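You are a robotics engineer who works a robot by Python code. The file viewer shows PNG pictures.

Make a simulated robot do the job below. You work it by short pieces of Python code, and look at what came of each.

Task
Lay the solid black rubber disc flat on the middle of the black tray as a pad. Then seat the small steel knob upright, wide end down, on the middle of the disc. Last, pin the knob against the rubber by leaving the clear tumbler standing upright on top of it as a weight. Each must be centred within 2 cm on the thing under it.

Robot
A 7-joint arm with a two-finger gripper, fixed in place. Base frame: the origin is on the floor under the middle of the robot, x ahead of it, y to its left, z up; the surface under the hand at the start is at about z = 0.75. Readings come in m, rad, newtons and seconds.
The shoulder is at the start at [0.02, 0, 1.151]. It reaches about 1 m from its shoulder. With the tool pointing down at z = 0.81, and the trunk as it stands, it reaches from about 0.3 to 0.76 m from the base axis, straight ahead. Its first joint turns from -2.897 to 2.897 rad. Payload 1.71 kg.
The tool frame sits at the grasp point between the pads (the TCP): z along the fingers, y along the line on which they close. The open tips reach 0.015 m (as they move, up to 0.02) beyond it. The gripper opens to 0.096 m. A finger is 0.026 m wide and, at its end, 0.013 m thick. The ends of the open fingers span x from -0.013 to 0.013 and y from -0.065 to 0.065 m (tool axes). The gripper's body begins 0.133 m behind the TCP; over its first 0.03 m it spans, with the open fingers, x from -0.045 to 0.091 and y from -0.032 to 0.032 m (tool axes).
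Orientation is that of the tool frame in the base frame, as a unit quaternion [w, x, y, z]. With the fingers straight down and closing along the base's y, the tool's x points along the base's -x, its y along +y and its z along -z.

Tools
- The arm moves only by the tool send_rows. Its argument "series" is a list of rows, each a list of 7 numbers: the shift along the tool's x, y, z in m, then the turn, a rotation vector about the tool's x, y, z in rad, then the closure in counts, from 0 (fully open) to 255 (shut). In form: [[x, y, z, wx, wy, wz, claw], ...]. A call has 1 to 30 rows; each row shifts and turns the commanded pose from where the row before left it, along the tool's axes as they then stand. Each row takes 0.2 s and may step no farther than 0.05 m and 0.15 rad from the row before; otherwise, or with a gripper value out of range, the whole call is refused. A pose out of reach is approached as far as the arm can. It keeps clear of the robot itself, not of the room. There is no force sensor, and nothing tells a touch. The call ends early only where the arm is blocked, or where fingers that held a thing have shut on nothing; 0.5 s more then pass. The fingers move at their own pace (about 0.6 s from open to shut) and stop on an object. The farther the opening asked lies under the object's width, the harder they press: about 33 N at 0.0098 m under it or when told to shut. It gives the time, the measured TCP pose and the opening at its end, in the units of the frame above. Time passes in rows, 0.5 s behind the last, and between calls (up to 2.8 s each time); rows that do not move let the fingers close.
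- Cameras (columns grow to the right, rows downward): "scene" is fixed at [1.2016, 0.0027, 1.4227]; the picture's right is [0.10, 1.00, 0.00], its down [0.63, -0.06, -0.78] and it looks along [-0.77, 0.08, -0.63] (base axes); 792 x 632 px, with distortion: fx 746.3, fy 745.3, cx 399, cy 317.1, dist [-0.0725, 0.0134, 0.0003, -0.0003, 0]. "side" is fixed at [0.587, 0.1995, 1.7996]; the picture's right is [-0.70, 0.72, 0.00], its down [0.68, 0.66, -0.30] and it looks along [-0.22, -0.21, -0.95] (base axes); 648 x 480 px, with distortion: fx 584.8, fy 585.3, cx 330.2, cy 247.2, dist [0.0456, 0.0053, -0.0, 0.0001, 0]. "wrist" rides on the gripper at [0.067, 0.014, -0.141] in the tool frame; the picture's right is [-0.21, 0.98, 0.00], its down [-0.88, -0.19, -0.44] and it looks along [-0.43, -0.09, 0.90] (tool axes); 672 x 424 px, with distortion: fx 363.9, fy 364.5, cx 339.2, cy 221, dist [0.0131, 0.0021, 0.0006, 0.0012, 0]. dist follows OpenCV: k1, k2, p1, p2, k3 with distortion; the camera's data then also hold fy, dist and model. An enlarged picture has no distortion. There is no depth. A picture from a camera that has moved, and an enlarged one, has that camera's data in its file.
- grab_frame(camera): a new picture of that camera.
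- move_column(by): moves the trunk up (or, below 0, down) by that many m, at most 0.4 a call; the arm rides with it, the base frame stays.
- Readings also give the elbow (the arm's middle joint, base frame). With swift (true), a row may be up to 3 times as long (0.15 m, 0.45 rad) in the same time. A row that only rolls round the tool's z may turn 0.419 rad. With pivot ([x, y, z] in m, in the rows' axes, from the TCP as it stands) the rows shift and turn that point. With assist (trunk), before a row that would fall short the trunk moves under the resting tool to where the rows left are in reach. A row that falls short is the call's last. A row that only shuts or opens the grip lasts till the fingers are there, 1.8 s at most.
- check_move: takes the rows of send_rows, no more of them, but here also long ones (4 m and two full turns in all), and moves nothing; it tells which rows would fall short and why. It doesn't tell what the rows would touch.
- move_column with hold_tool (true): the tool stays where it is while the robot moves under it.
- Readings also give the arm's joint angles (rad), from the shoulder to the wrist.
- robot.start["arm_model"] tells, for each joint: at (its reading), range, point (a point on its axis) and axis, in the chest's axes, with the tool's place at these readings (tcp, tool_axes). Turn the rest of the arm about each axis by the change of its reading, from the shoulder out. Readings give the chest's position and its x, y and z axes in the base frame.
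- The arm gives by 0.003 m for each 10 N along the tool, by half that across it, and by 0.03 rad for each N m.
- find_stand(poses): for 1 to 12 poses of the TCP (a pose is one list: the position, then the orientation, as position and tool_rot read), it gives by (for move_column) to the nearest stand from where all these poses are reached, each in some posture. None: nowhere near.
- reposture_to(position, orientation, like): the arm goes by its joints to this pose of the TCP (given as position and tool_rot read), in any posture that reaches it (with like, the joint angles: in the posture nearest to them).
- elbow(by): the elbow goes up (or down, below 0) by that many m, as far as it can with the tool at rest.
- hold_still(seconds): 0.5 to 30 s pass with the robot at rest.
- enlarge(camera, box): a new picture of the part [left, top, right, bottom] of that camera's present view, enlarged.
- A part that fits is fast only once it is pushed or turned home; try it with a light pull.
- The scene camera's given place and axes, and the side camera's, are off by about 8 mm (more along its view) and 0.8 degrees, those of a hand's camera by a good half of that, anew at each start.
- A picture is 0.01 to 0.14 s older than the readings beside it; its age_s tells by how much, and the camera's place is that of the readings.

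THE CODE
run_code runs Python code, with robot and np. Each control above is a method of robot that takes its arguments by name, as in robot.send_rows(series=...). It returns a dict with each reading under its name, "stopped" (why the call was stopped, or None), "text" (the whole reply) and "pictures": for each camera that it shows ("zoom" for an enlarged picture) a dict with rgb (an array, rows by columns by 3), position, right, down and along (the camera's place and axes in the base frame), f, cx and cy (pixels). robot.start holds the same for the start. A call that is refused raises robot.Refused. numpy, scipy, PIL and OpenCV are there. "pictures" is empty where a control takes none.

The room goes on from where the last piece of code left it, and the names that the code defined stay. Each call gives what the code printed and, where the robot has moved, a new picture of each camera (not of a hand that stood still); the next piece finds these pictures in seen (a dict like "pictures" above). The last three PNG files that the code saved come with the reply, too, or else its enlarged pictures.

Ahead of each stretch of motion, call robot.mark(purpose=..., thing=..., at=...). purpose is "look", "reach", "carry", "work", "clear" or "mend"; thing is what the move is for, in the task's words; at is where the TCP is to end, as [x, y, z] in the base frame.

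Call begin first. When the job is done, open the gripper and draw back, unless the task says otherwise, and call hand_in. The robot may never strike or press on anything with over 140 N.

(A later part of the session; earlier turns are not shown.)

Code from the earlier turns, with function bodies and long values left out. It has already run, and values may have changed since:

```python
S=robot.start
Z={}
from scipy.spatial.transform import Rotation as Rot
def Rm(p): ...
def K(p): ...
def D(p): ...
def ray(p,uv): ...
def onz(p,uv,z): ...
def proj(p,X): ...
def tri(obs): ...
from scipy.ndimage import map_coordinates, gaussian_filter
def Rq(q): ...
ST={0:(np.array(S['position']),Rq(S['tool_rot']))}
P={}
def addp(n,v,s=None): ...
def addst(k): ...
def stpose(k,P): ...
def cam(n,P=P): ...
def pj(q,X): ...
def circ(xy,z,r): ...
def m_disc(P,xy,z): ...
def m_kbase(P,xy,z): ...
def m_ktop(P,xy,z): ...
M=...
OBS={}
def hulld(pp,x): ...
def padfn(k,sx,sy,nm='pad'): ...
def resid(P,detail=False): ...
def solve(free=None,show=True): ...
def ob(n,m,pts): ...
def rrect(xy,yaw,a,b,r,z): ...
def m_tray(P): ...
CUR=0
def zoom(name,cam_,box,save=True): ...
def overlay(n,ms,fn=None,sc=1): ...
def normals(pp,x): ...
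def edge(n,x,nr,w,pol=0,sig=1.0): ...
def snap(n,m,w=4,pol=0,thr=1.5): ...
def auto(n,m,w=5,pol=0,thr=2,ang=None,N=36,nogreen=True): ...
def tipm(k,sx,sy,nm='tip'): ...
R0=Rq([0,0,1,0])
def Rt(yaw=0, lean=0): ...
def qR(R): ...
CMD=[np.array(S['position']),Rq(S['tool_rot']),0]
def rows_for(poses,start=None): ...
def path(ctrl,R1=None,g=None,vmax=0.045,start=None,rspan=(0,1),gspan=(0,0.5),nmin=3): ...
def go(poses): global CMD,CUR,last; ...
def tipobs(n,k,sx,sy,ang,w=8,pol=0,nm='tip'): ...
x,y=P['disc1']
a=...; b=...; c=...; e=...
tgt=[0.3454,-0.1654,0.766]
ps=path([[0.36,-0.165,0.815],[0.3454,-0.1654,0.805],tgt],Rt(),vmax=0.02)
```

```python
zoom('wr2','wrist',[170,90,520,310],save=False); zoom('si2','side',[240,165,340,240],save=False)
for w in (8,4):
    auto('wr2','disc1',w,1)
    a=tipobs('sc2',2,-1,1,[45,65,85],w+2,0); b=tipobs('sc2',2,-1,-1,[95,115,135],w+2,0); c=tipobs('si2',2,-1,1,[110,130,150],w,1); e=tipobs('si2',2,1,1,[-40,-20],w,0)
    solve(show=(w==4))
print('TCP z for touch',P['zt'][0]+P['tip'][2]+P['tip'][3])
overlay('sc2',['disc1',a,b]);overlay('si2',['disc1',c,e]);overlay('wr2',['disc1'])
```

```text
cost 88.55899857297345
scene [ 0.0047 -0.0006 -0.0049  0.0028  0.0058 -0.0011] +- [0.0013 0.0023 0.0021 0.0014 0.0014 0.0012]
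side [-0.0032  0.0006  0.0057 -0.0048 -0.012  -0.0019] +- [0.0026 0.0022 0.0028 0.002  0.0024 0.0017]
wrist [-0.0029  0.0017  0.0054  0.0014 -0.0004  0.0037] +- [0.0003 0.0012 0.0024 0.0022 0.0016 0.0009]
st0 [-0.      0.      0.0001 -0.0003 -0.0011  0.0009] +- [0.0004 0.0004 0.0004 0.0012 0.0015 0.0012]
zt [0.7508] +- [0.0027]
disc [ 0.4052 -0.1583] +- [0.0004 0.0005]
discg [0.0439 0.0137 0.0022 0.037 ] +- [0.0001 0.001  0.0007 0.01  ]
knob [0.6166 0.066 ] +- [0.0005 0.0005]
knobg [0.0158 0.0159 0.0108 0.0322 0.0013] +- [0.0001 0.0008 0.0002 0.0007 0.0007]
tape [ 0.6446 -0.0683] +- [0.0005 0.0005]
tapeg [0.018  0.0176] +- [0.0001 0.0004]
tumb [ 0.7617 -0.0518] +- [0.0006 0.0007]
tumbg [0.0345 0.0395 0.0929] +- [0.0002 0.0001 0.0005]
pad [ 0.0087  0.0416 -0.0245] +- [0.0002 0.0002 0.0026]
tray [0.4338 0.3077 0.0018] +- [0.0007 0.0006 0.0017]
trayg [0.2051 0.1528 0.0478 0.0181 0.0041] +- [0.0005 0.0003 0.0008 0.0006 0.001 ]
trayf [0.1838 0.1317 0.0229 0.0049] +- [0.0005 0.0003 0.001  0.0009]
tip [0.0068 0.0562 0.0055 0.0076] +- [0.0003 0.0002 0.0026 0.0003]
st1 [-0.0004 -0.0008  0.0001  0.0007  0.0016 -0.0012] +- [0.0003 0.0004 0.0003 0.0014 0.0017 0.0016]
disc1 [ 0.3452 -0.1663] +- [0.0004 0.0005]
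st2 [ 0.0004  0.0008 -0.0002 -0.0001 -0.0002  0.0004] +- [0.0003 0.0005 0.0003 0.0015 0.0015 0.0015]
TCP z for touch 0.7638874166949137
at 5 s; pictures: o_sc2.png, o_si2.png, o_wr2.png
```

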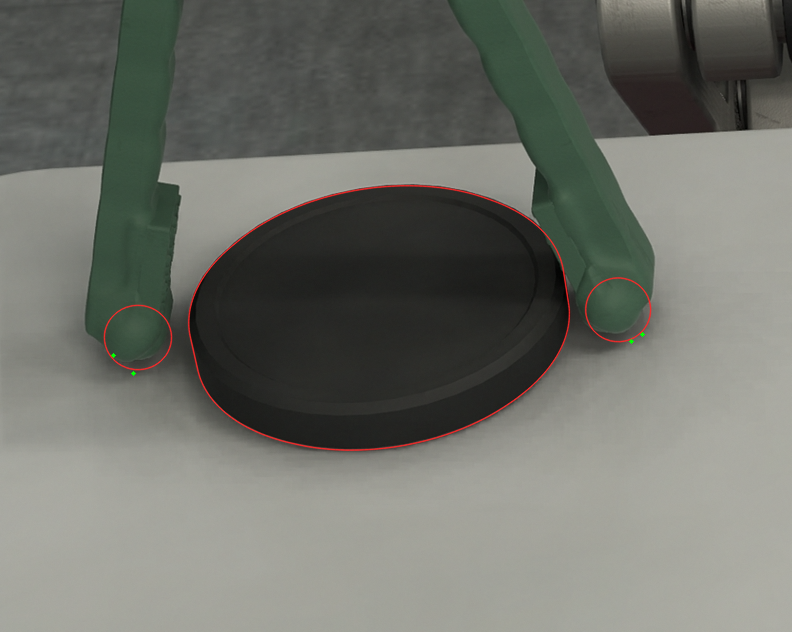

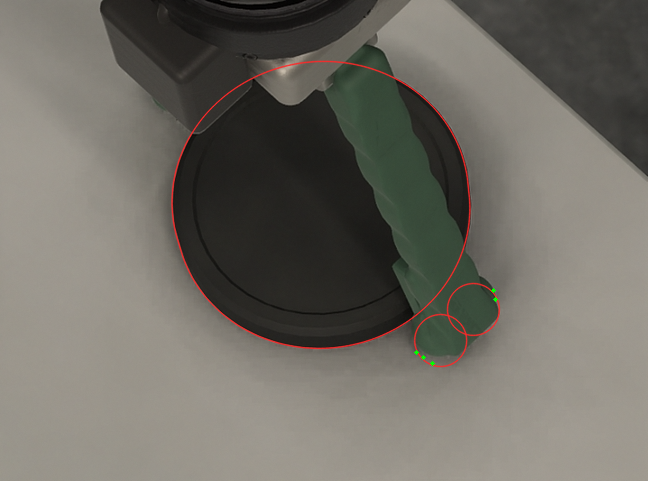

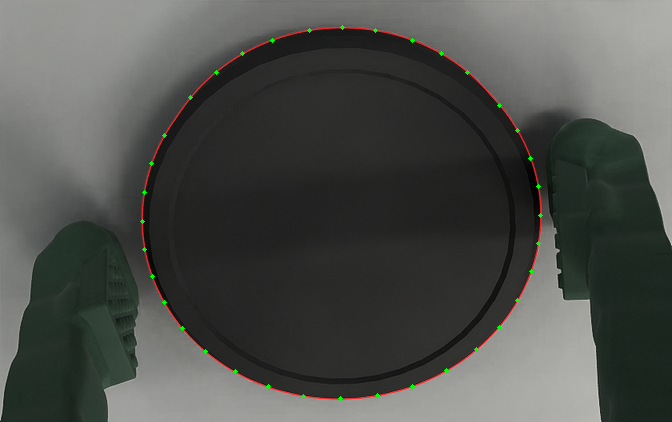

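```python
def tipobs(n,k,sx,sy,ang,w=14,nm='tip'):
    m=tipm(k,sx,sy,nm); pp=pj(cam(n),M[m](P)); a=np.radians(ang); nr=np.c_[np.cos(a),np.sin(a)]; x=pp[(nr@pp.T).argmax(1)]
    im=gaussian_filter(Z[n]['rgb'].astype(float),(1.2,1.2,0)); G=(im[:,:,1]-im[:,:,0])
    s=np.arange(-w,w+.01,.25); out=[]
    for p_,b in zip(x,nr):
        t=np.array([-b[1],b[0]]); pr=np.mean([map_coordinates(G,[(p_+s[:,None]*b+j*t)[:,1],(p_+s[:,None]*b+j*t)[:,0]],order=1) for j in(-2,0,2)],0)
        g=-gaussian_filter(np.gradient(pr),4); i=g.argmax()
        if 0<i<len(s)-1 and pr[:i].max()-pr[i:].min()>8: out.append(p_+s[i]*b)
    if out: OBS[(n,m)]=np.array(out)
    else: OBS.pop((n,m),None)
    return m
def addst(k): addp('st%d'%k,np.zeros(6),[.001]*3+[.002]*3)
for k in ST: addst(k)
for w in (18,8):
    tipobs('sc1',1,-1,1,[45,65,85],w); tipobs('sc1',1,-1,-1,[95,115,135],w)
    a=tipobs('sc2',2,-1,1,[45,65,85],w); b=tipobs('sc2',2,-1,-1,[95,115,135],w); c=tipobs('si2',2,-1,1,[110,130,150,170],w); e=tipobs('si2',2,1,1,[-40,-20],w)
    solve(show=(w==8))
print('TCP z for touch',P['zt'][0]+P['tip'][2]+P['tip'][3], 'now',stpose(2,P)[0])
overlay('sc2',['disc1',a,b]);overlay('si2',['disc1',c,e]);overlay('wr2',['disc1'])
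```

```text
cost 93.86205654711858
scene [ 0.0051 -0.0015 -0.004   0.0009  0.0056 -0.0014] +- [0.0017 0.0023 0.0029 0.0015 0.0016 0.0014]
side [-0.0042  0.0024  0.0069 -0.0036 -0.011  -0.0021] +- [0.0026 0.0024 0.0034 0.0021 0.0024 0.002 ]
wrist [-0.0026  0.0021  0.007   0.0056 -0.0014  0.0036] +- [0.0003 0.0012 0.0023 0.0028 0.0018 0.001 ]
st0 [ 0.0004  0.0001 -0.     -0.0001 -0.003   0.0005] +- [0.0008 0.0008 0.0008 0.0015 0.0023 0.0016]
zt [0.7496] +- [0.0027]
disc [ 0.4052 -0.1581] +- [0.0007 0.0007]
discg [0.044  0.0129 0.0017 0.037 ] +- [0.0002 0.001  0.0007 0.01  ]
knob [0.6165 0.0663] +- [0.0008 0.0007]
knobg [0.0158 0.016  0.0108 0.0323 0.0013] +- [0.0001 0.0008 0.0002 0.0007 0.0007]
tape [ 0.6445 -0.0679] +- [0.0009 0.0008]
tapeg [0.018  0.0175] +- [0.0001 0.0004]
tumb [ 0.7615 -0.0515] +- [0.0011 0.0009]
tumbg [0.0345 0.0395 0.0932] +- [0.0002 0.0001 0.0006]
pad [ 0.0087  0.0413 -0.024 ] +- [0.0002 0.0002 0.0026]
tray [0.4339 0.3079 0.0016] +- [0.001  0.0011 0.002 ]
trayg [0.2052 0.1528 0.0478 0.0181 0.0031] +- [0.0006 0.0005 0.0008 0.0006 0.001 ]
trayf [0.1841 0.1317 0.0231 0.0043] +- [0.0007 0.0004 0.001  0.0009]
tip [0.0066 0.056  0.0061 0.0076] +- [0.0003 0.0002 0.0026 0.0002]
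st1 [-0.0002 -0.0009 -0.0005  0.      0.0065 -0.0016] +- [0.0006 0.0007 0.0006 0.0017 0.0036 0.002 ]
disc1 [ 0.3452 -0.1664] +- [0.0007 0.0007]
st2 [-0.0003  0.0006  0.0005  0.0022 -0.0001  0.0014] +- [0.0007 0.0007 0.0007 0.0022 0.002  0.002 ]
TCP z for touch 0.7633409951809939 now [ 0.3441 -0.166   0.7657]
at 5 s; pictures: o_sc2.png, o_si2.png, o_wr2.png
```

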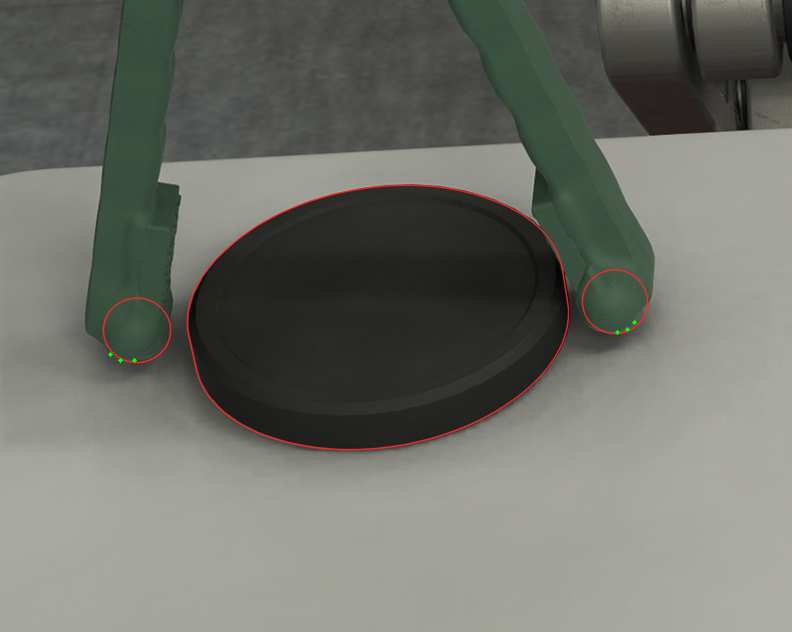

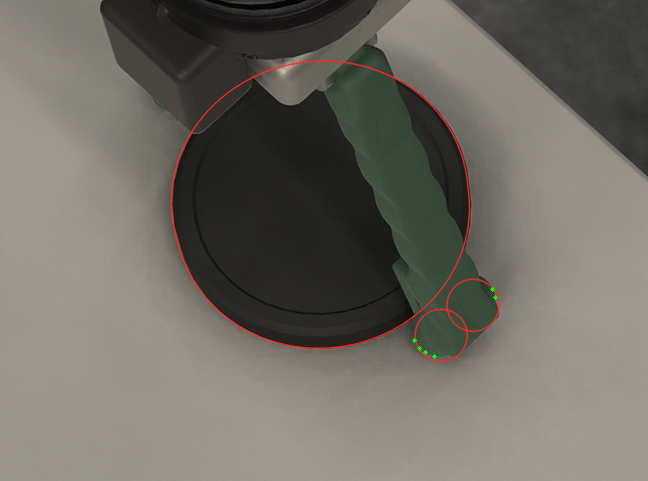

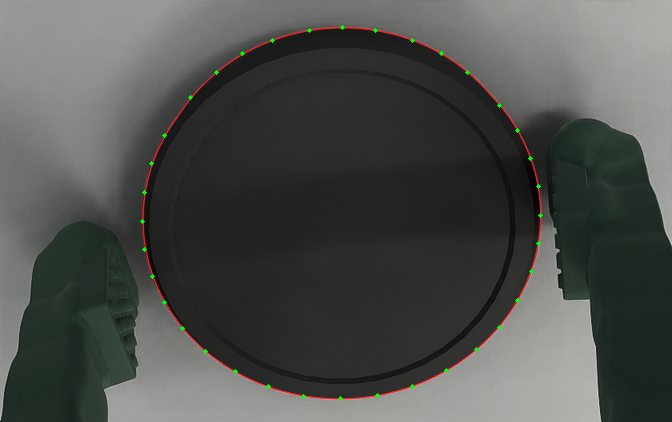

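```python
def orth(R):
    u,_,vt=np.linalg.svd(R); return u@vt
w0=S['pictures']['wrist']; Rc_t=ST[0][1].T@orth(Rm(w0)).T; pc_t=ST[0][1].T@(w0['position']-ST[0][0])
def tcp_of(p):
    R=orth(Rm(p)).T@Rc_t.T; return p['position']-R@pc_t,R
for n,k in (('wr_knob',0),('wr1',1),('wr2',2)):
    t,R=tcp_of(Z[n]); print(n,t,ST[k][0],Rot.from_matrix(R@R0.T).as_rotvec())
print(tcp_of(seen['wrist'])[0], list(last['pictures']))
```

```text
wr_knob [0.5517 0.1779 1.037 ] [0.5517 0.1779 1.037 ] [0.    0.002 0.   ]
wr1 [ 0.4053 -0.1609  0.8148] [ 0.4044 -0.1601  0.8159] [-0.0002  0.0023  0.0011]
wr2 [ 0.3439 -0.1687  0.766 ] [ 0.3444 -0.1666  0.7652] [0.0016 0.0034 0.0001]
[ 0.3439 -0.1687  0.766 ] []
at 5 s; pictures: none, as the robot has not moved
```

```python
ST[1]=tcp_of(Z['wr1']); ST[2]=tcp_of(Z['wr2'])
def addst(k): addp('st%d'%k,np.zeros(6),[.0005]*3+[.0015]*3)
for k in ST: addst(k)
solve()
print('TCP z for touch',P['zt'][0]+P['tip'][2]+P['tip'][3], 'now',stpose(2,P)[0])
```

```text
cost 72.10808599835589
scene [ 0.005  -0.0016 -0.0056  0.0011  0.0055 -0.0027] +- [0.0013 0.0023 0.0022 0.0014 0.0014 0.0012]
side [-0.0052  0.0019  0.0056 -0.0041 -0.0105 -0.0028] +- [0.0026 0.0022 0.0029 0.002  0.0024 0.0017]
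wrist [-0.003   0.0017  0.006   0.0007  0.0002  0.0035] +- [0.0003 0.0012 0.0024 0.0021 0.0016 0.0009]
st0 [ 0.0001 -0.      0.      0.0002 -0.0004  0.0009] +- [0.0004 0.0005 0.0004 0.0012 0.0014 0.0013]
zt [0.7501] +- [0.0027]
disc [ 0.4058 -0.1585] +- [0.0004 0.0005]
discg [0.044  0.0127 0.0017 0.037 ] +- [0.0001 0.001  0.0006 0.01  ]
knob [0.6171 0.0662] +- [0.0006 0.0005]
knobg [0.0158 0.0161 0.0108 0.0324 0.0013] +- [0.0001 0.0008 0.0002 0.0007 0.0007]
tape [ 0.6452 -0.0681] +- [0.0005 0.0005]
tapeg [0.018  0.0176] +- [0.0001 0.0004]
tumb [ 0.7623 -0.0516] +- [0.0007 0.0007]
tumbg [0.0346 0.0395 0.0932] +- [0.0002 0.0001 0.0005]
pad [ 0.0087  0.0415 -0.0246] +- [0.0002 0.0002 0.0026]
tray [0.4341 0.3079 0.0025] +- [0.0007 0.0007 0.0017]
trayg [0.2053 0.153  0.0478 0.0184 0.0033] +- [0.0005 0.0003 0.0008 0.0006 0.0009]
trayf [0.1841 0.1318 0.0231 0.0048] +- [0.0005 0.0004 0.001  0.0009]
tip [0.0066 0.0561 0.0055 0.0077] +- [0.0003 0.0002 0.0026 0.0002]
st1 [-0.0005 -0.0007  0.0003 -0.0001  0.0006 -0.0003] +- [0.0004 0.0004 0.0004 0.0013 0.0014 0.0014]
disc1 [ 0.3457 -0.1665] +- [0.0004 0.0005]
st2 [ 0.0003  0.0007 -0.0003 -0.0003 -0.0001 -0.0002] +- [0.0004 0.0005 0.0004 0.0014 0.0015 0.0014]
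TCP z for touch 0.7633248589731579 now [ 0.3442 -0.168   0.7657]
at 5 s; pictures: none, as the robot has not moved
```

```python
def rest():
    p=robot.grab_frame(camera='wrist')['pictures']['wrist']; ST[CUR]=tcp_of(p)
    print('rest',ST[CUR][0],'err',ST[CUR][0]-CMD[0],Rot.from_matrix(ST[CUR][1]@CMD[1].T).as_rotvec()); return ST[CUR]
p=CMD[0]+[0.0012,0.0012,0]
robot.mark(purpose='reach',thing='black rubber disc',at=p.tolist())
go([(p,CMD[1],10),(p,CMD[1],48)])
```

```text
station 3 2 rows; stopped: None
time: 5.9
position: [0.3461, -0.1641, 0.7673]
tool_rot: [-0.001, 0.001, 1.0, 0.001]
grip_width: 0.0871
joint angles: [0.48, 0.904, -0.01, 2.32, -0.164, -0.096, -0.323]
elbow: [0.3251, -0.1576, 1.3664]
joints allow a turn about the tool's z of: [5.061, -4.189]
trunk travel left (down, up): [-0.23, 0.155]
chest position: [0.0195, -0.0004, 1.1508]
chest axes: [[0.9999, -0.0001, -0.0166], [0.0001, 1.0, 0.0], [0.0166, 0.0, 0.9999]]
pos err [-0.0005  0.0001  0.0013] rot err [ 0.002  0.002 -0.002]
at 6 s; pictures: scene, wrist, side
```

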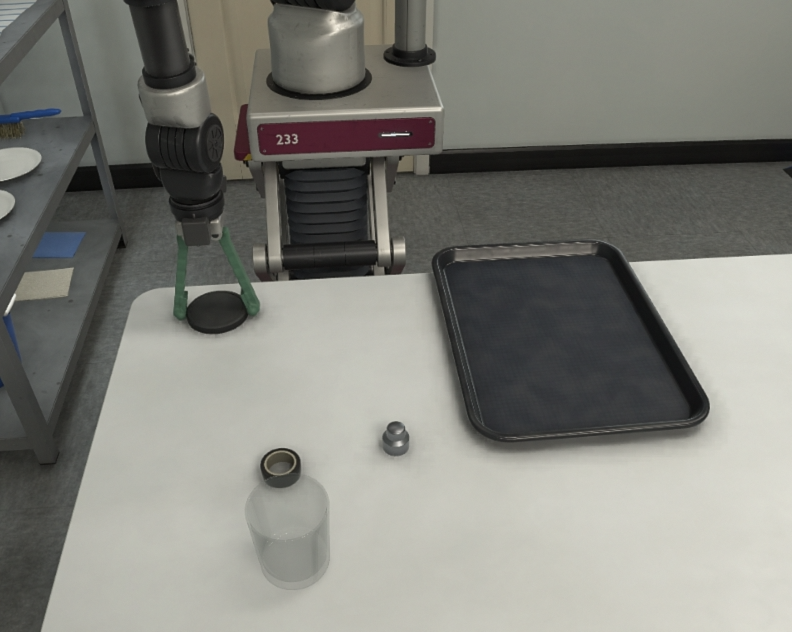

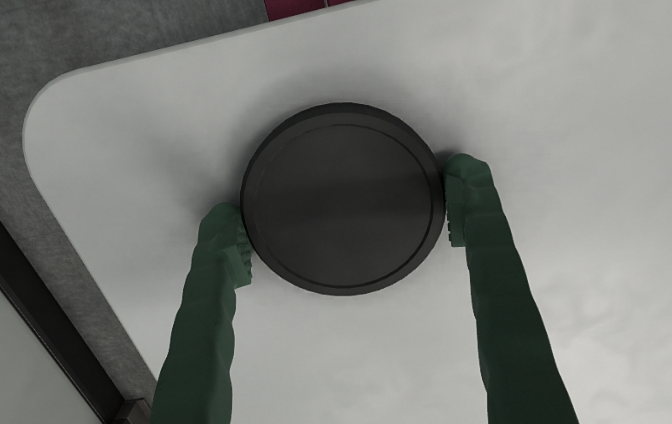

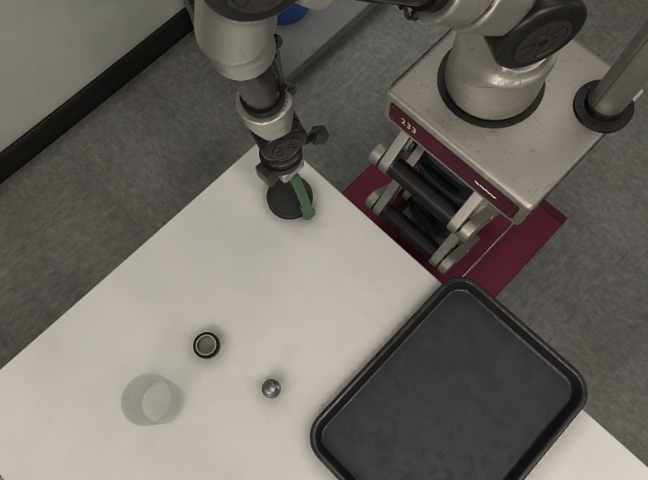

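```python
rest(); zoom('wr3','wrist',[170,90,520,310],save=False)
robot.mark(purpose='carry',thing='black rubber disc',at=[0.434,0.308,0.770])
p=CMD[0].copy()
go(path([p+[0,0,0.02],p+[0.002,0.006,0.035]],vmax=0.015))
```

```text
rest [ 0.3455 -0.1654  0.7669] err [-0.0011 -0.0012  0.0009] [ 0.0016  0.006  -0.    ]
station 4 4 rows; stopped: None
time: 7.2
position: [0.3487, -0.1574, 0.8022]
tool_rot: [-0.001, 0.001, 1.0, 0.0]
grip_width: 0.0871
joint angles: [0.473, 0.803, 0.003, 2.356, -0.157, -0.03, -0.312]
elbow: [0.3002, -0.1447, 1.4006]
joints allow a turn about the tool's z of: [6.283, -5.411]
trunk travel left (down, up): [-0.23, 0.155]
chest position: [0.0197, -0.0005, 1.1508]
chest axes: [[0.9999, -0.0001, -0.0167], [0.0001, 1.0, 0.0001], [0.0167, -0.0001, 0.9999]]
pos err [0.0001 0.0008 0.0012] rot err [ 0.     0.002 -0.002]
at 7 s; pictures: scene, wrist, side, 082_zoom.png
```

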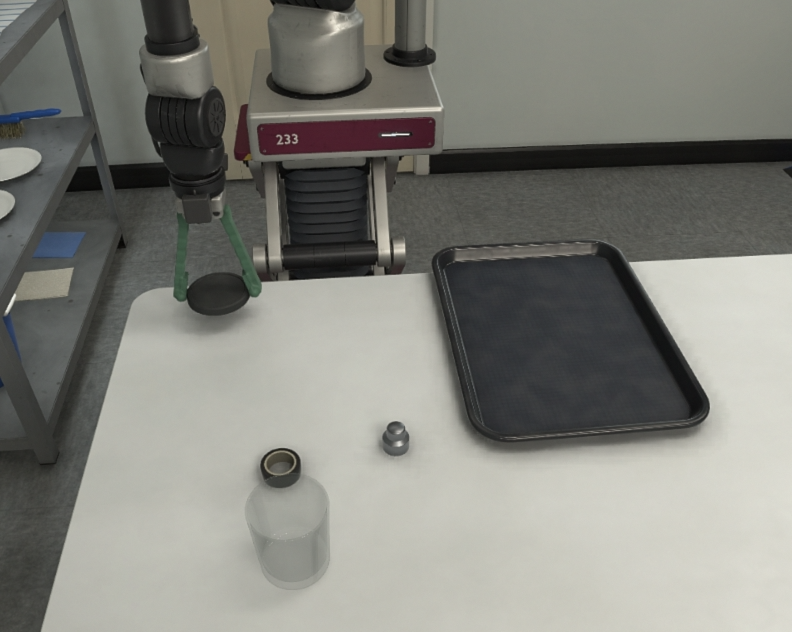

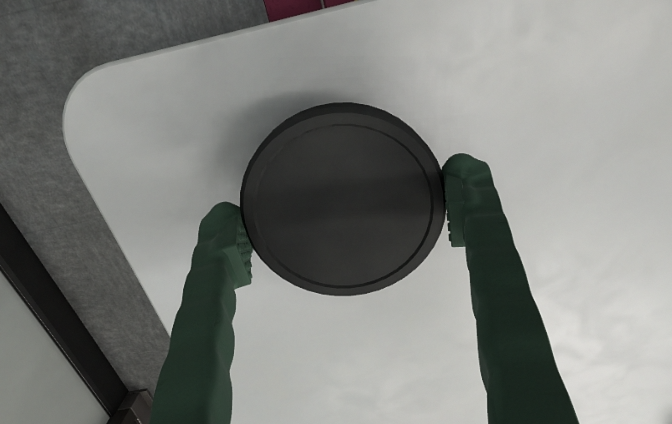

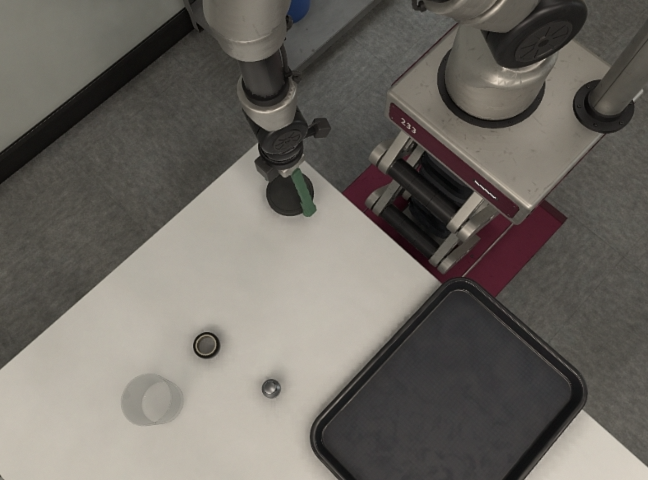

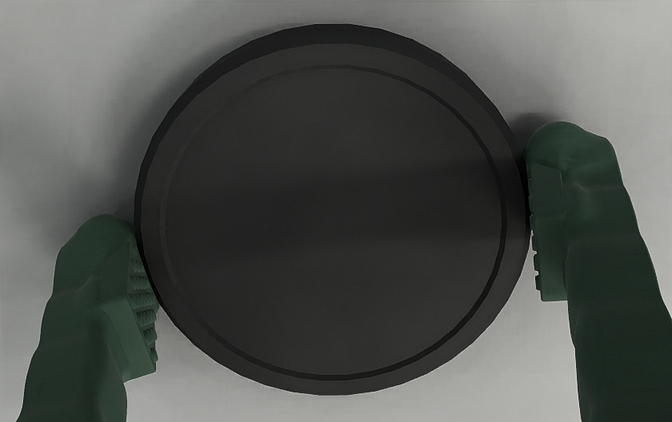

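```python
ps=path([[0.385,-0.12,0.86],[0.434,0.30,0.88],[0.434,0.308,0.792]],Rt(),vmax=0.045)
print(np.array([p[0] for p in ps]))
c=robot.check_move(series=rows_for(ps))['text']; print(c)
if c.startswith('every'): go(ps)
```

```text
[[ 0.3521 -0.1535  0.8065]
 [ 0.36   -0.1357  0.8176]
 [ 0.3691 -0.105   0.8287]
 [ 0.3781 -0.0664  0.8376]
 [ 0.3863 -0.0255  0.844 ]
 [ 0.3937  0.0158  0.8483]
 [ 0.4005  0.0574  0.8509]
 [ 0.4069  0.0992  0.8517]
 [ 0.4129  0.1409  0.8507]
 [ 0.4187  0.1826  0.8476]
 [ 0.4241  0.2241  0.8416]
 [ 0.429   0.2629  0.8314]
 [ 0.4324  0.2926  0.8163]
 [ 0.4339  0.3063  0.7994]
 [ 0.434   0.308   0.792 ]]
every row is in reach
station 5 15 rows; stopped: None
time: 10.6
position: [0.4339, 0.3074, 0.7927]
tool_rot: [0.001, 0.001, 1.0, 0.002]
grip_width: 0.0871
joint angles: [-0.745, 0.939, -0.113, 1.848, 0.243, 0.351, 0.452]
elbow: [0.274, 0.2332, 1.3572]
joints allow a turn about the tool's z of: [3.316, -4.538]
trunk travel left (down, up): [-0.23, 0.155]
chest position: [0.0195, -0.0003, 1.1508]
chest axes: [[0.9999, -0.0001, -0.0166], [0.0001, 1.0, -0.0001], [0.0166, 0.0001, 0.9999]]
pos err [-0.0001 -0.0006  0.0007] rot err [ 0.004 -0.002 -0.002]
at 11 s; pictures: scene, wrist, side
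```

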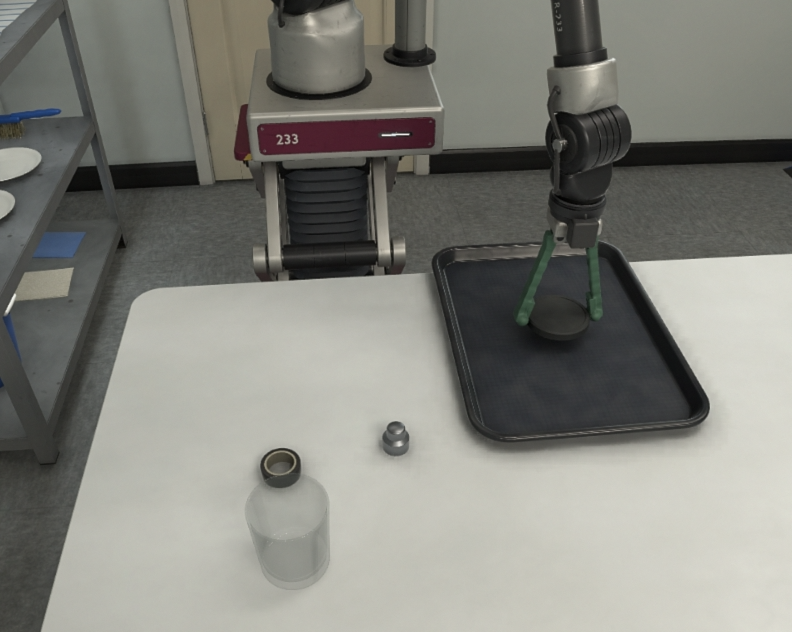

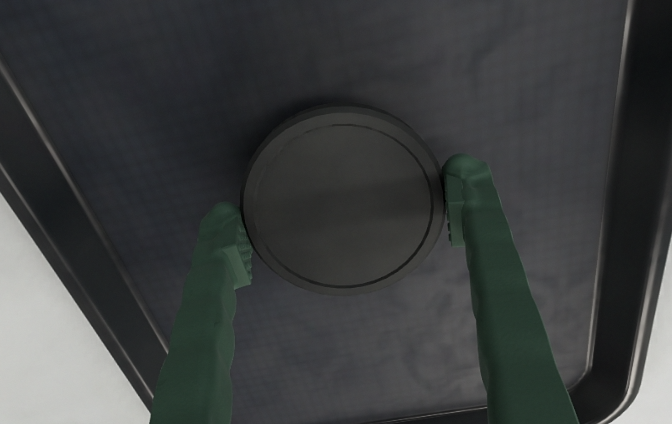

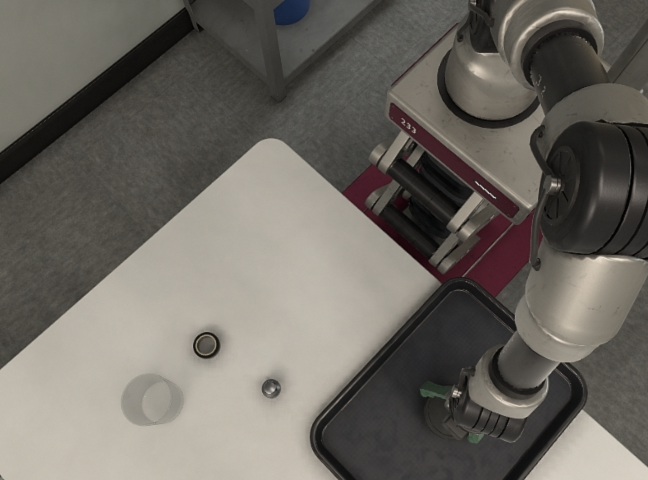

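```python
rest(); zoom('wr5','wrist',[0,0,672,424],save=False); zoom('sc5','scene',[495,270,625,374])
overlay('wr5',['tray','trayf'],sc=2)
```

```text
rest [0.4347 0.3071 0.7919] err [ 0.0007 -0.0009 -0.0001] [ 0.0038 -0.     -0.0007]
at 11 s; pictures: sc5.png, o_wr5.png
```

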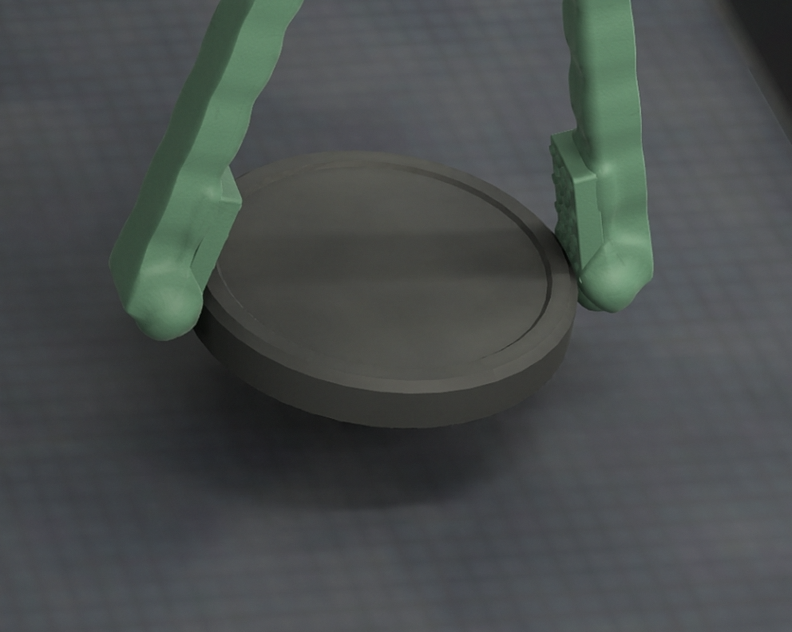

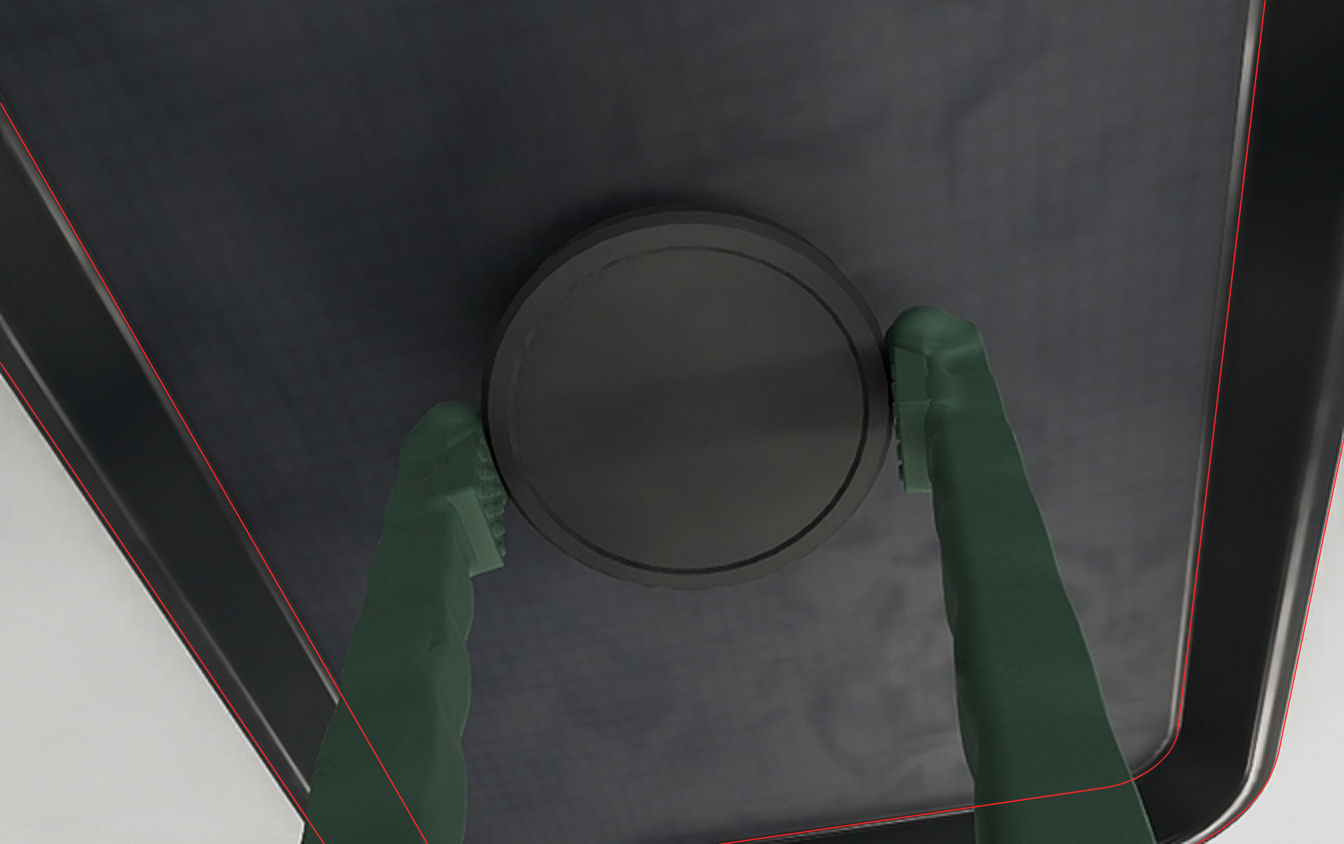

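```python
robot.mark(purpose='carry',thing='black rubber disc',at=[0.434,0.308,0.769])
go(path([[0.434,0.308,0.769]],vmax=0.009)); rest()
zoom('sc6','scene',[495,280,625,384]); zoom('wr6','wrist',[170,90,520,310])
```

```text
station 6 4 rows; stopped: None
time: 11.7
position: [0.4338, 0.3088, 0.7692]
tool_rot: [0.001, 0.001, 1.0, 0.002]
grip_width: 0.0871
joint angles: [-0.738, 0.988, -0.103, 1.831, 0.248, 0.318, 0.449]
elbow: [0.2864, 0.2385, 1.341]
joints allow a turn about the tool's z of: [3.316, -4.538]
trunk travel left (down, up): [-0.23, 0.155]
chest position: [0.0196, -0.0003, 1.1508]
chest axes: [[0.9999, -0.0001, -0.0166], [0.0001, 1.0, -0.0001], [0.0166, 0.0001, 0.9999]]
pos err [-0.0002  0.0008  0.0002] rot err [ 0.004 -0.002 -0.002]
rest [0.4339 0.3081 0.7697] err [-0.0001  0.0001  0.0007] [ 0.0022  0.0001 -0.0001]
at 12 s; pictures: scene, wrist, side, sc6.png, wr6.png
```

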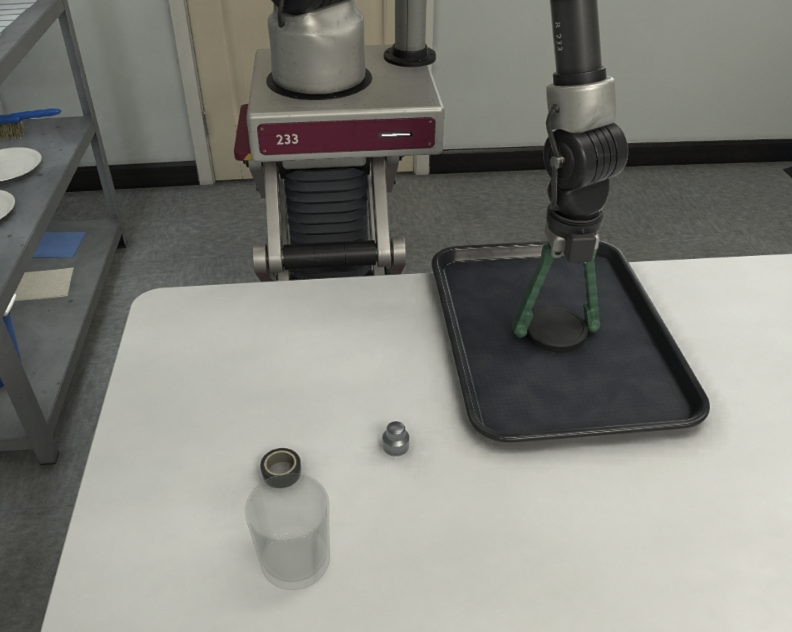

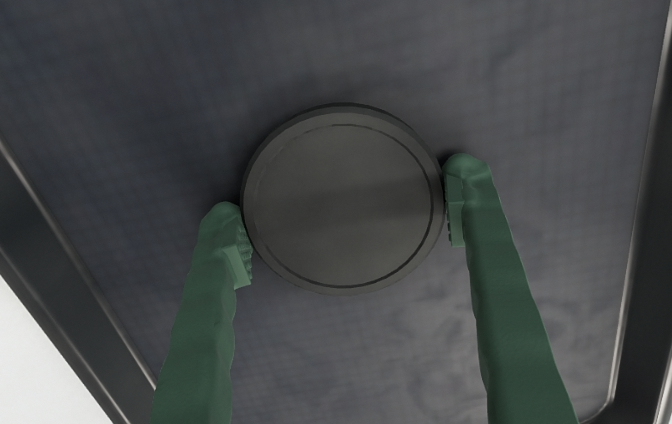

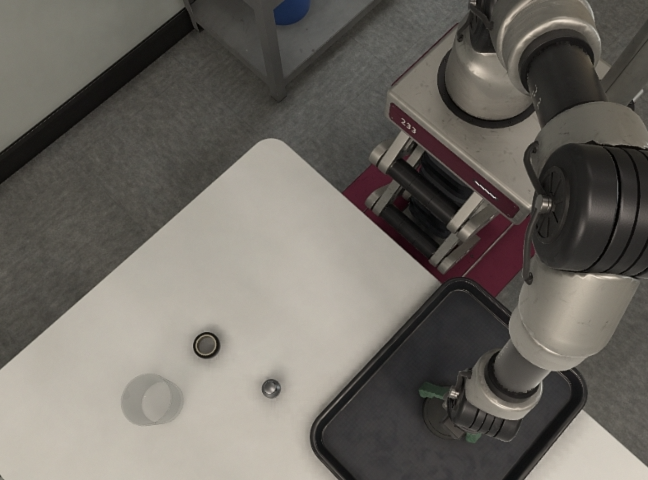

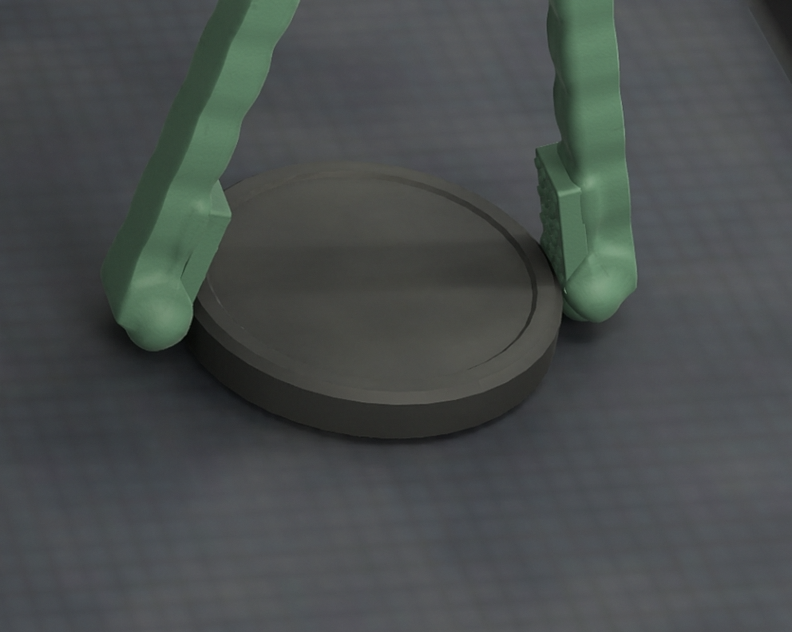

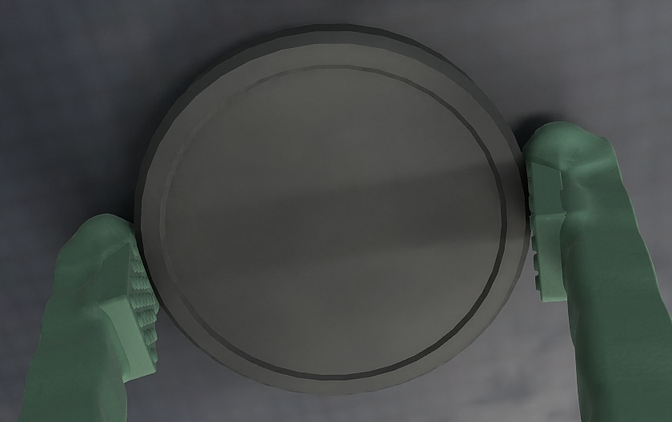

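```python
zoom('wr6f','wrist',[60,0,620,352],save=False)
def rect(n,z,xs,ys):
    X=np.array(np.meshgrid(xs,ys,indexing='ij')).reshape(2,-1).T; uv=pj(cam(n),np.c_[X,np.full(len(X),z)])
    g=Z[n]['rgb'].astype(float).mean(2); a=map_coordinates(g,[uv[:,1],uv[:,0]],order=1,cval=np.nan).reshape(len(xs),len(ys))
    return a
xs=np.arange(0.485,0.525,0.0004); ys=np.arange(0.265,0.345,0.0004)
for z in np.arange(0.748,0.759,0.0005):
    a,b=[np.nan_to_num(gaussian_filter(v,1)-gaussian_filter(v,8)) for v in (rect('sc6',z,xs,ys),rect('wr6f',z,xs,ys))]
    print(round(z,4),round((a*b).sum()/np.sqrt((a*a).sum()*(b*b).sum()),3))
```

```text
0.748 -0.085
0.7485 -0.144
0.749 -0.104
0.7495 0.045
0.75 0.222
0.7505 0.272
0.751 0.153
0.7515 -0.014
0.752 -0.088
0.7525 -0.006
0.753 0.188
0.7535 0.382
0.754 0.418
0.7545 0.269
0.755 0.076
0.7555 -0.025
0.756 0.007
0.7565 0.137
0.757 0.246
0.7575 0.216
0.758 0.063
0.7585 -0.08
0.759 -0.124
at 12 s; pictures: 096_zoom.png
```

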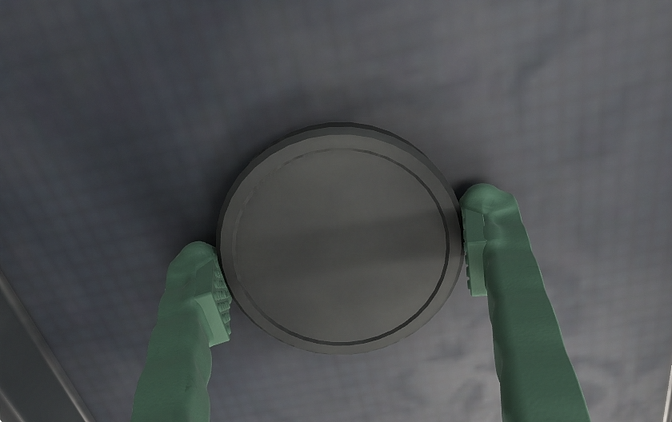

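```python
p=CMD[0].copy()
robot.mark(purpose='clear',thing='black rubber disc',at=[0.436,0.305,0.815])
a=[(p,CMD[1],0)]; a+=path([p+[0,0,0.03],[0.436,0.305,0.815]],vmax=0.025,start=a[-1])
go(a)
print(last['grip_width'])
rest(); zoom('wr7','wrist',[170,40,520,260],save=False)
if last['stopped'] is None and last['grip_width']>0.094:
    robot.mark(purpose='reach',thing='small steel knob',at=[0.617,0.066,0.772])
    ps=path([[0.47,0.26,0.87],[0.61,0.075,0.885],[0.617,0.066,0.822]],Rt(),g=90,gspan=(0.1,0.7))
    c=robot.check_move(series=rows_for(ps))['text']; print(c)
    if c.startswith('every'): go(ps)
```

```text
station 7 4 rows; stopped: None
time: 13.3
position: [0.4364, 0.3043, 0.8149]
tool_rot: [0.0, 0.001, 1.0, 0.002]
grip_width: 0.0961
joint angles: [-0.744, 0.888, -0.122, 1.866, 0.234, 0.386, 0.452]
elbow: [0.2695, 0.2249, 1.3744]
joints allow a turn about the tool's z of: [3.316, -4.538]
trunk travel left (down, up): [-0.23, 0.155]
chest position: [0.0197, -0.0002, 1.1508]
chest axes: [[0.9999, -0.0001, -0.0168], [0.0001, 1.0, -0.0002], [0.0168, 0.0002, 0.9999]]
pos err [ 0.0004 -0.0007 -0.0001] rot err [ 0.004  0.    -0.002]
0.0961
rest [0.4359 0.3027 0.8145] err [-0.0001 -0.0023 -0.0005] [ 0.003   0.0018 -0.001 ]
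every row is in reach
station 8 10 rows; stopped: None
time: 15.7
position: [0.6159, 0.0649, 0.8241]
tool_rot: [-0.001, 0.0, 1.0, 0.002]
grip_width: 0.0618
joint angles: [-0.168, 0.981, -0.086, 1.546, 0.127, 0.606, 0.014]
elbow: [0.3707, 0.0586, 1.3449]
joints allow a turn about the tool's z of: [3.665, -3.84]
trunk travel left (down, up): [-0.23, 0.155]
chest position: [0.0196, -0.0003, 1.1508]
chest axes: [[0.9999, 0.0, -0.0166], [0.0, 1.0, -0.0001], [0.0166, 0.0001, 0.9999]]
pos err [-0.0011 -0.0011  0.0021] rot err [0.004 0.002 0.   ]
at 16 s; pictures: scene, wrist, side, 099_zoom.png
```

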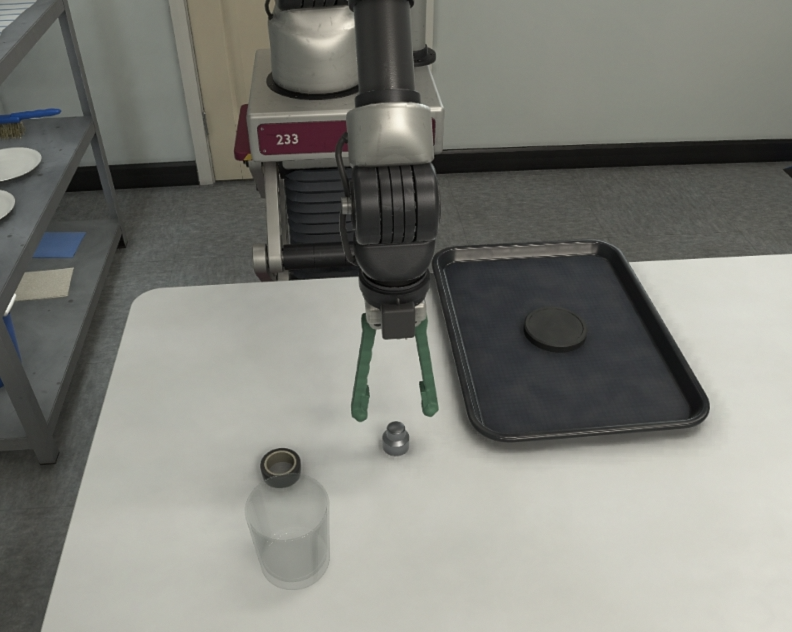

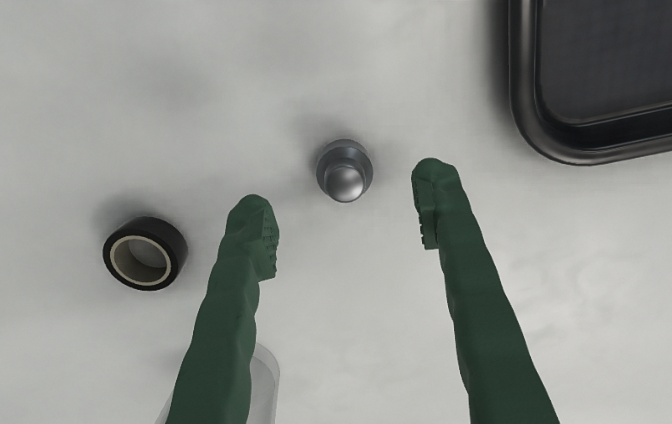

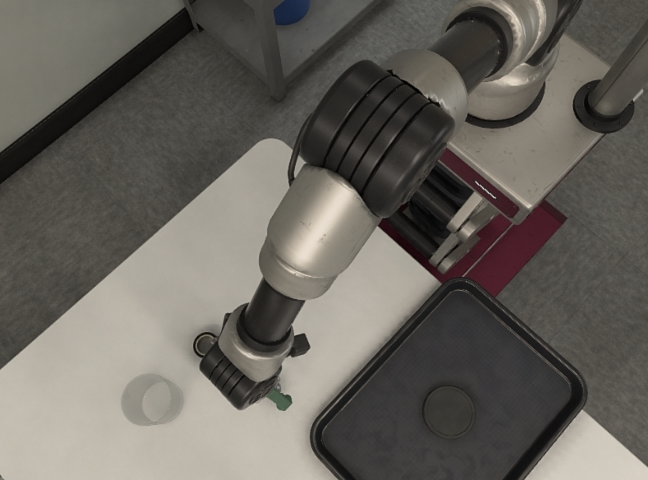

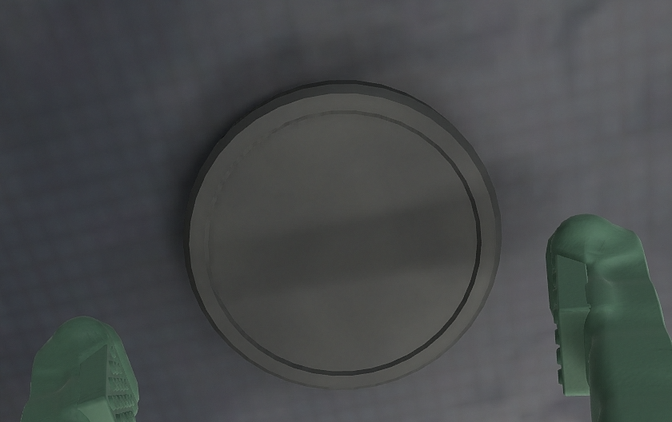

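```python
rest()
zoom('wr8','wrist',[275,125,415,215],save=False); zoom('wr8t','wrist',[75,205,225,300],save=False)
zoom('sc8','scene',[505,290,605,370],save=False); zoom('si8','side',[405,378,495,446],save=False)
addp('disc2',[0.434,0.308,0.0035],[.05,.05,.003])
M['disc2']=lambda P:m_disc(P,P['disc2'][:2],P['zt'][0]+P['disc2'][2])
for w in (10,4):
    for n in ('sc8','si8','wr7'): auto(n,'disc2',w,0,thr=1.0,nogreen=False)
    auto('wr8t','tape',w,-1,N=16)
    auto('wr8','kbase',w,1,ang=list(range(-215,36,15))); auto('wr8','ktop',w,1,ang=[60,75,90,105,120])
    solve(show=(w==4))
overlay('wr8',['kbase','ktop']);overlay('sc8',['disc2']);overlay('si8',['disc2'])
```

```text
rest [0.616  0.065  0.8232] err [-0.001  -0.001   0.0012] [0.0017 0.0034 0.0014]
cost 97.73557303441905
scene [ 0.0051 -0.0021 -0.0042  0.0002  0.0052 -0.0018] +- [0.0011 0.0022 0.002  0.0012 0.0011 0.001 ]
side [-0.0056  0.0017  0.0075 -0.0044 -0.0105 -0.0028] +- [0.0025 0.0021 0.0027 0.0019 0.0024 0.0013]
wrist [-0.003   0.0016  0.0067  0.0009 -0.0001  0.0037] +- [0.0003 0.0012 0.0023 0.0019 0.0015 0.0009]
st0 [ 0.0002 -0.0003 -0.0003 -0.0005 -0.0004  0.0008] +- [0.0004 0.0004 0.0004 0.0012 0.0013 0.0011]
zt [0.75] +- [0.0026]
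disc [ 0.4061 -0.1584] +- [0.0004 0.0004]
discg [0.0437 0.013  0.0014 0.037 ] +- [0.0001 0.0009 0.0006 0.01  ]
knob [0.617  0.0659] +- [0.0004 0.0003]
knobg [0.0158 0.0161 0.0108 0.0323 0.0012] +- [0.0001 0.0007 0.0002 0.0007 0.0007]
tape [ 0.6451 -0.0682] +- [0.0004 0.0004]
tapeg [0.018  0.0177] +- [0.0001 0.0004]
tumb [ 0.7619 -0.0517] +- [0.0005 0.0005]
tumbg [0.0344 0.0394 0.0933] +- [0.0002 0.0001 0.0005]
pad [ 0.0086  0.0414 -0.0243] +- [0.0002 0.0002 0.0026]
tray [0.4344 0.3072 0.0023] +- [0.0005 0.0005 0.0015]
trayg [0.2051 0.1527 0.0477 0.0182 0.0028] +- [0.0004 0.0003 0.0008 0.0005 0.0009]
trayf [0.184  0.1317 0.0231 0.0043] +- [0.0005 0.0003 0.001  0.0008]
tip [0.0065 0.056  0.0058 0.0076] +- [0.0003 0.0001 0.0026 0.0002]
st1 [-0.0004 -0.0007  0.0002 -0.0002  0.0004 -0.0008] +- [0.0004 0.0004 0.0003 0.0013 0.0014 0.0015]
disc1 [ 0.346  -0.1664] +- [0.0004 0.0004]
st2 [ 0.0008  0.0008 -0.0001 -0.0004 -0.0002 -0.0001] +- [0.0004 0.0004 0.0003 0.0014 0.0015 0.0014]
st3 [-0.  0.  0.  0. -0.  0.] +- [0.0005 0.0005 0.0005 0.0015 0.0015 0.0015]
st4 [ 0.  0.  0. -0. -0.  0.] +- [0.0005 0.0005 0.0005 0.0015 0.0015 0.0015]
st5 [ 0. -0.  0.  0. -0.  0.] +- [0.0005 0.0005 0.0005 0.0015 0.0015 0.0015]
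st6 [ 0. -0.  0. -0. -0.  0.] +- [0.0005 0.0005 0.0005 0.0015 0.0015 0.0015]
st7 [-0.0006  0.0006  0.0005  0.0005  0.0004  0.    ] +- [0.0005 0.0004 0.0005 0.0015 0.0015 0.0015]
st8 [-0.     -0.0003 -0.0002  0.0003 -0.0001 -0.0005] +- [0.0003 0.0003 0.0004 0.0014 0.0015 0.0013]
disc2 [0.4337 0.3078 0.0021] +- [0.0005 0.0005 0.0005]
at 16 s; pictures: o_wr8.png, o_sc8.png, o_si8.png
```

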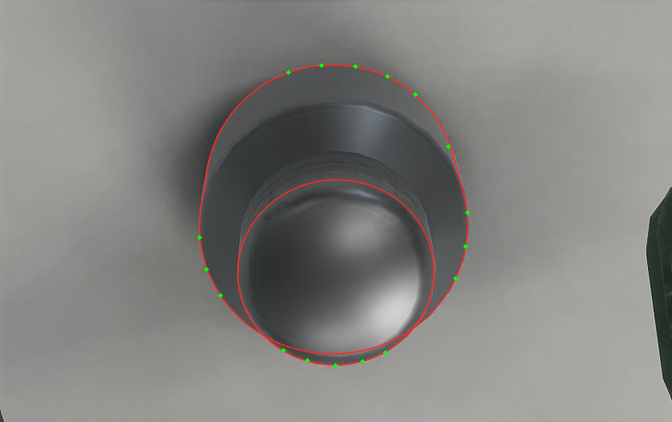

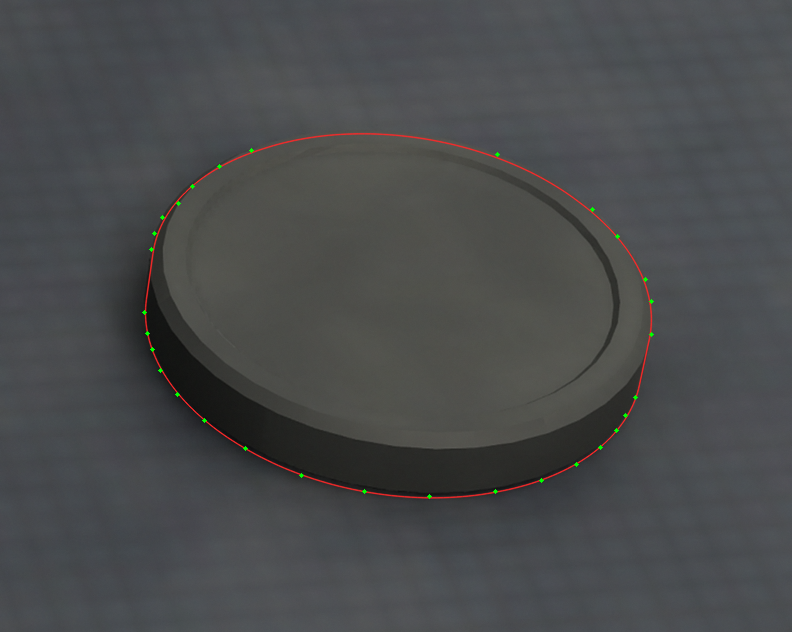

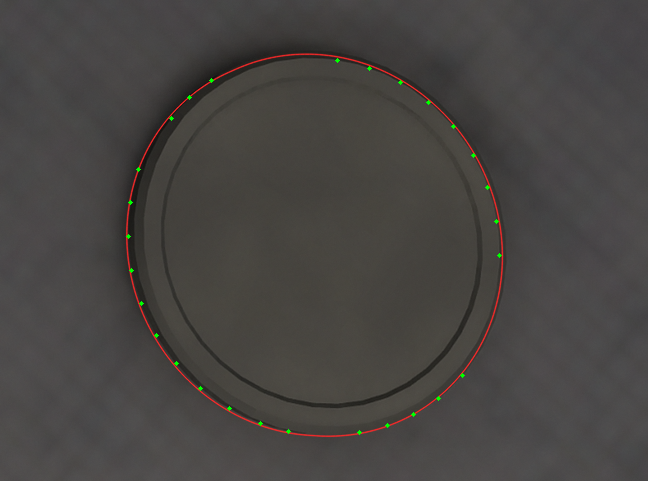

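```python
tgt=[0.6177,0.0666,0.7712]
robot.mark(purpose='reach',thing='small steel knob',at=tgt)
go(path([tgt],g=115,vmax=0.02)); t,R=rest()
zoom('wr9','wrist',[270,130,430,230],save=False)
for w in (12,4):
    auto('wr9','kbase',w,1,ang=list(range(-215,36,15)),thr=1.2); solve(['st9'],show=False)
t,R,_=stpose(9,P); off=np.r_[P['knob'],0]-t; print('knob - tcp',off,len(OBS[('wr9','kbase')]))
overlay('wr9',['kbase','ktop'])
```

```text
station 9 4 rows; stopped: None
time: 16.9
position: [0.6162, 0.0644, 0.7723]
tool_rot: [0.002, 0.0, 1.0, 0.0]
grip_width: 0.0529
joint angles: [-0.162, 1.082, -0.077, 1.51, 0.131, 0.536, 0.012]
elbow: [0.3899, 0.0579, 1.3059]
joints allow a turn about the tool's z of: [3.665, -3.84]
trunk travel left (down, up): [-0.23, 0.155]
chest position: [0.0196, -0.0004, 1.1508]
chest axes: [[0.9999, 0.0, -0.0167], [0.0, 1.0, 0.0], [0.0167, 0.0, 0.9999]]
pos err [-0.0015 -0.0022  0.0011] rot err [ 0.    -0.004  0.   ]
rest [0.617  0.0659 0.772 ] err [-0.0007 -0.0007  0.0008] [0.0003 0.001  0.0027]
knob - tcp [-0.0003  0.0009 -0.7719] 14
at 17 s; pictures: scene, wrist, side, o_wr9.png
```

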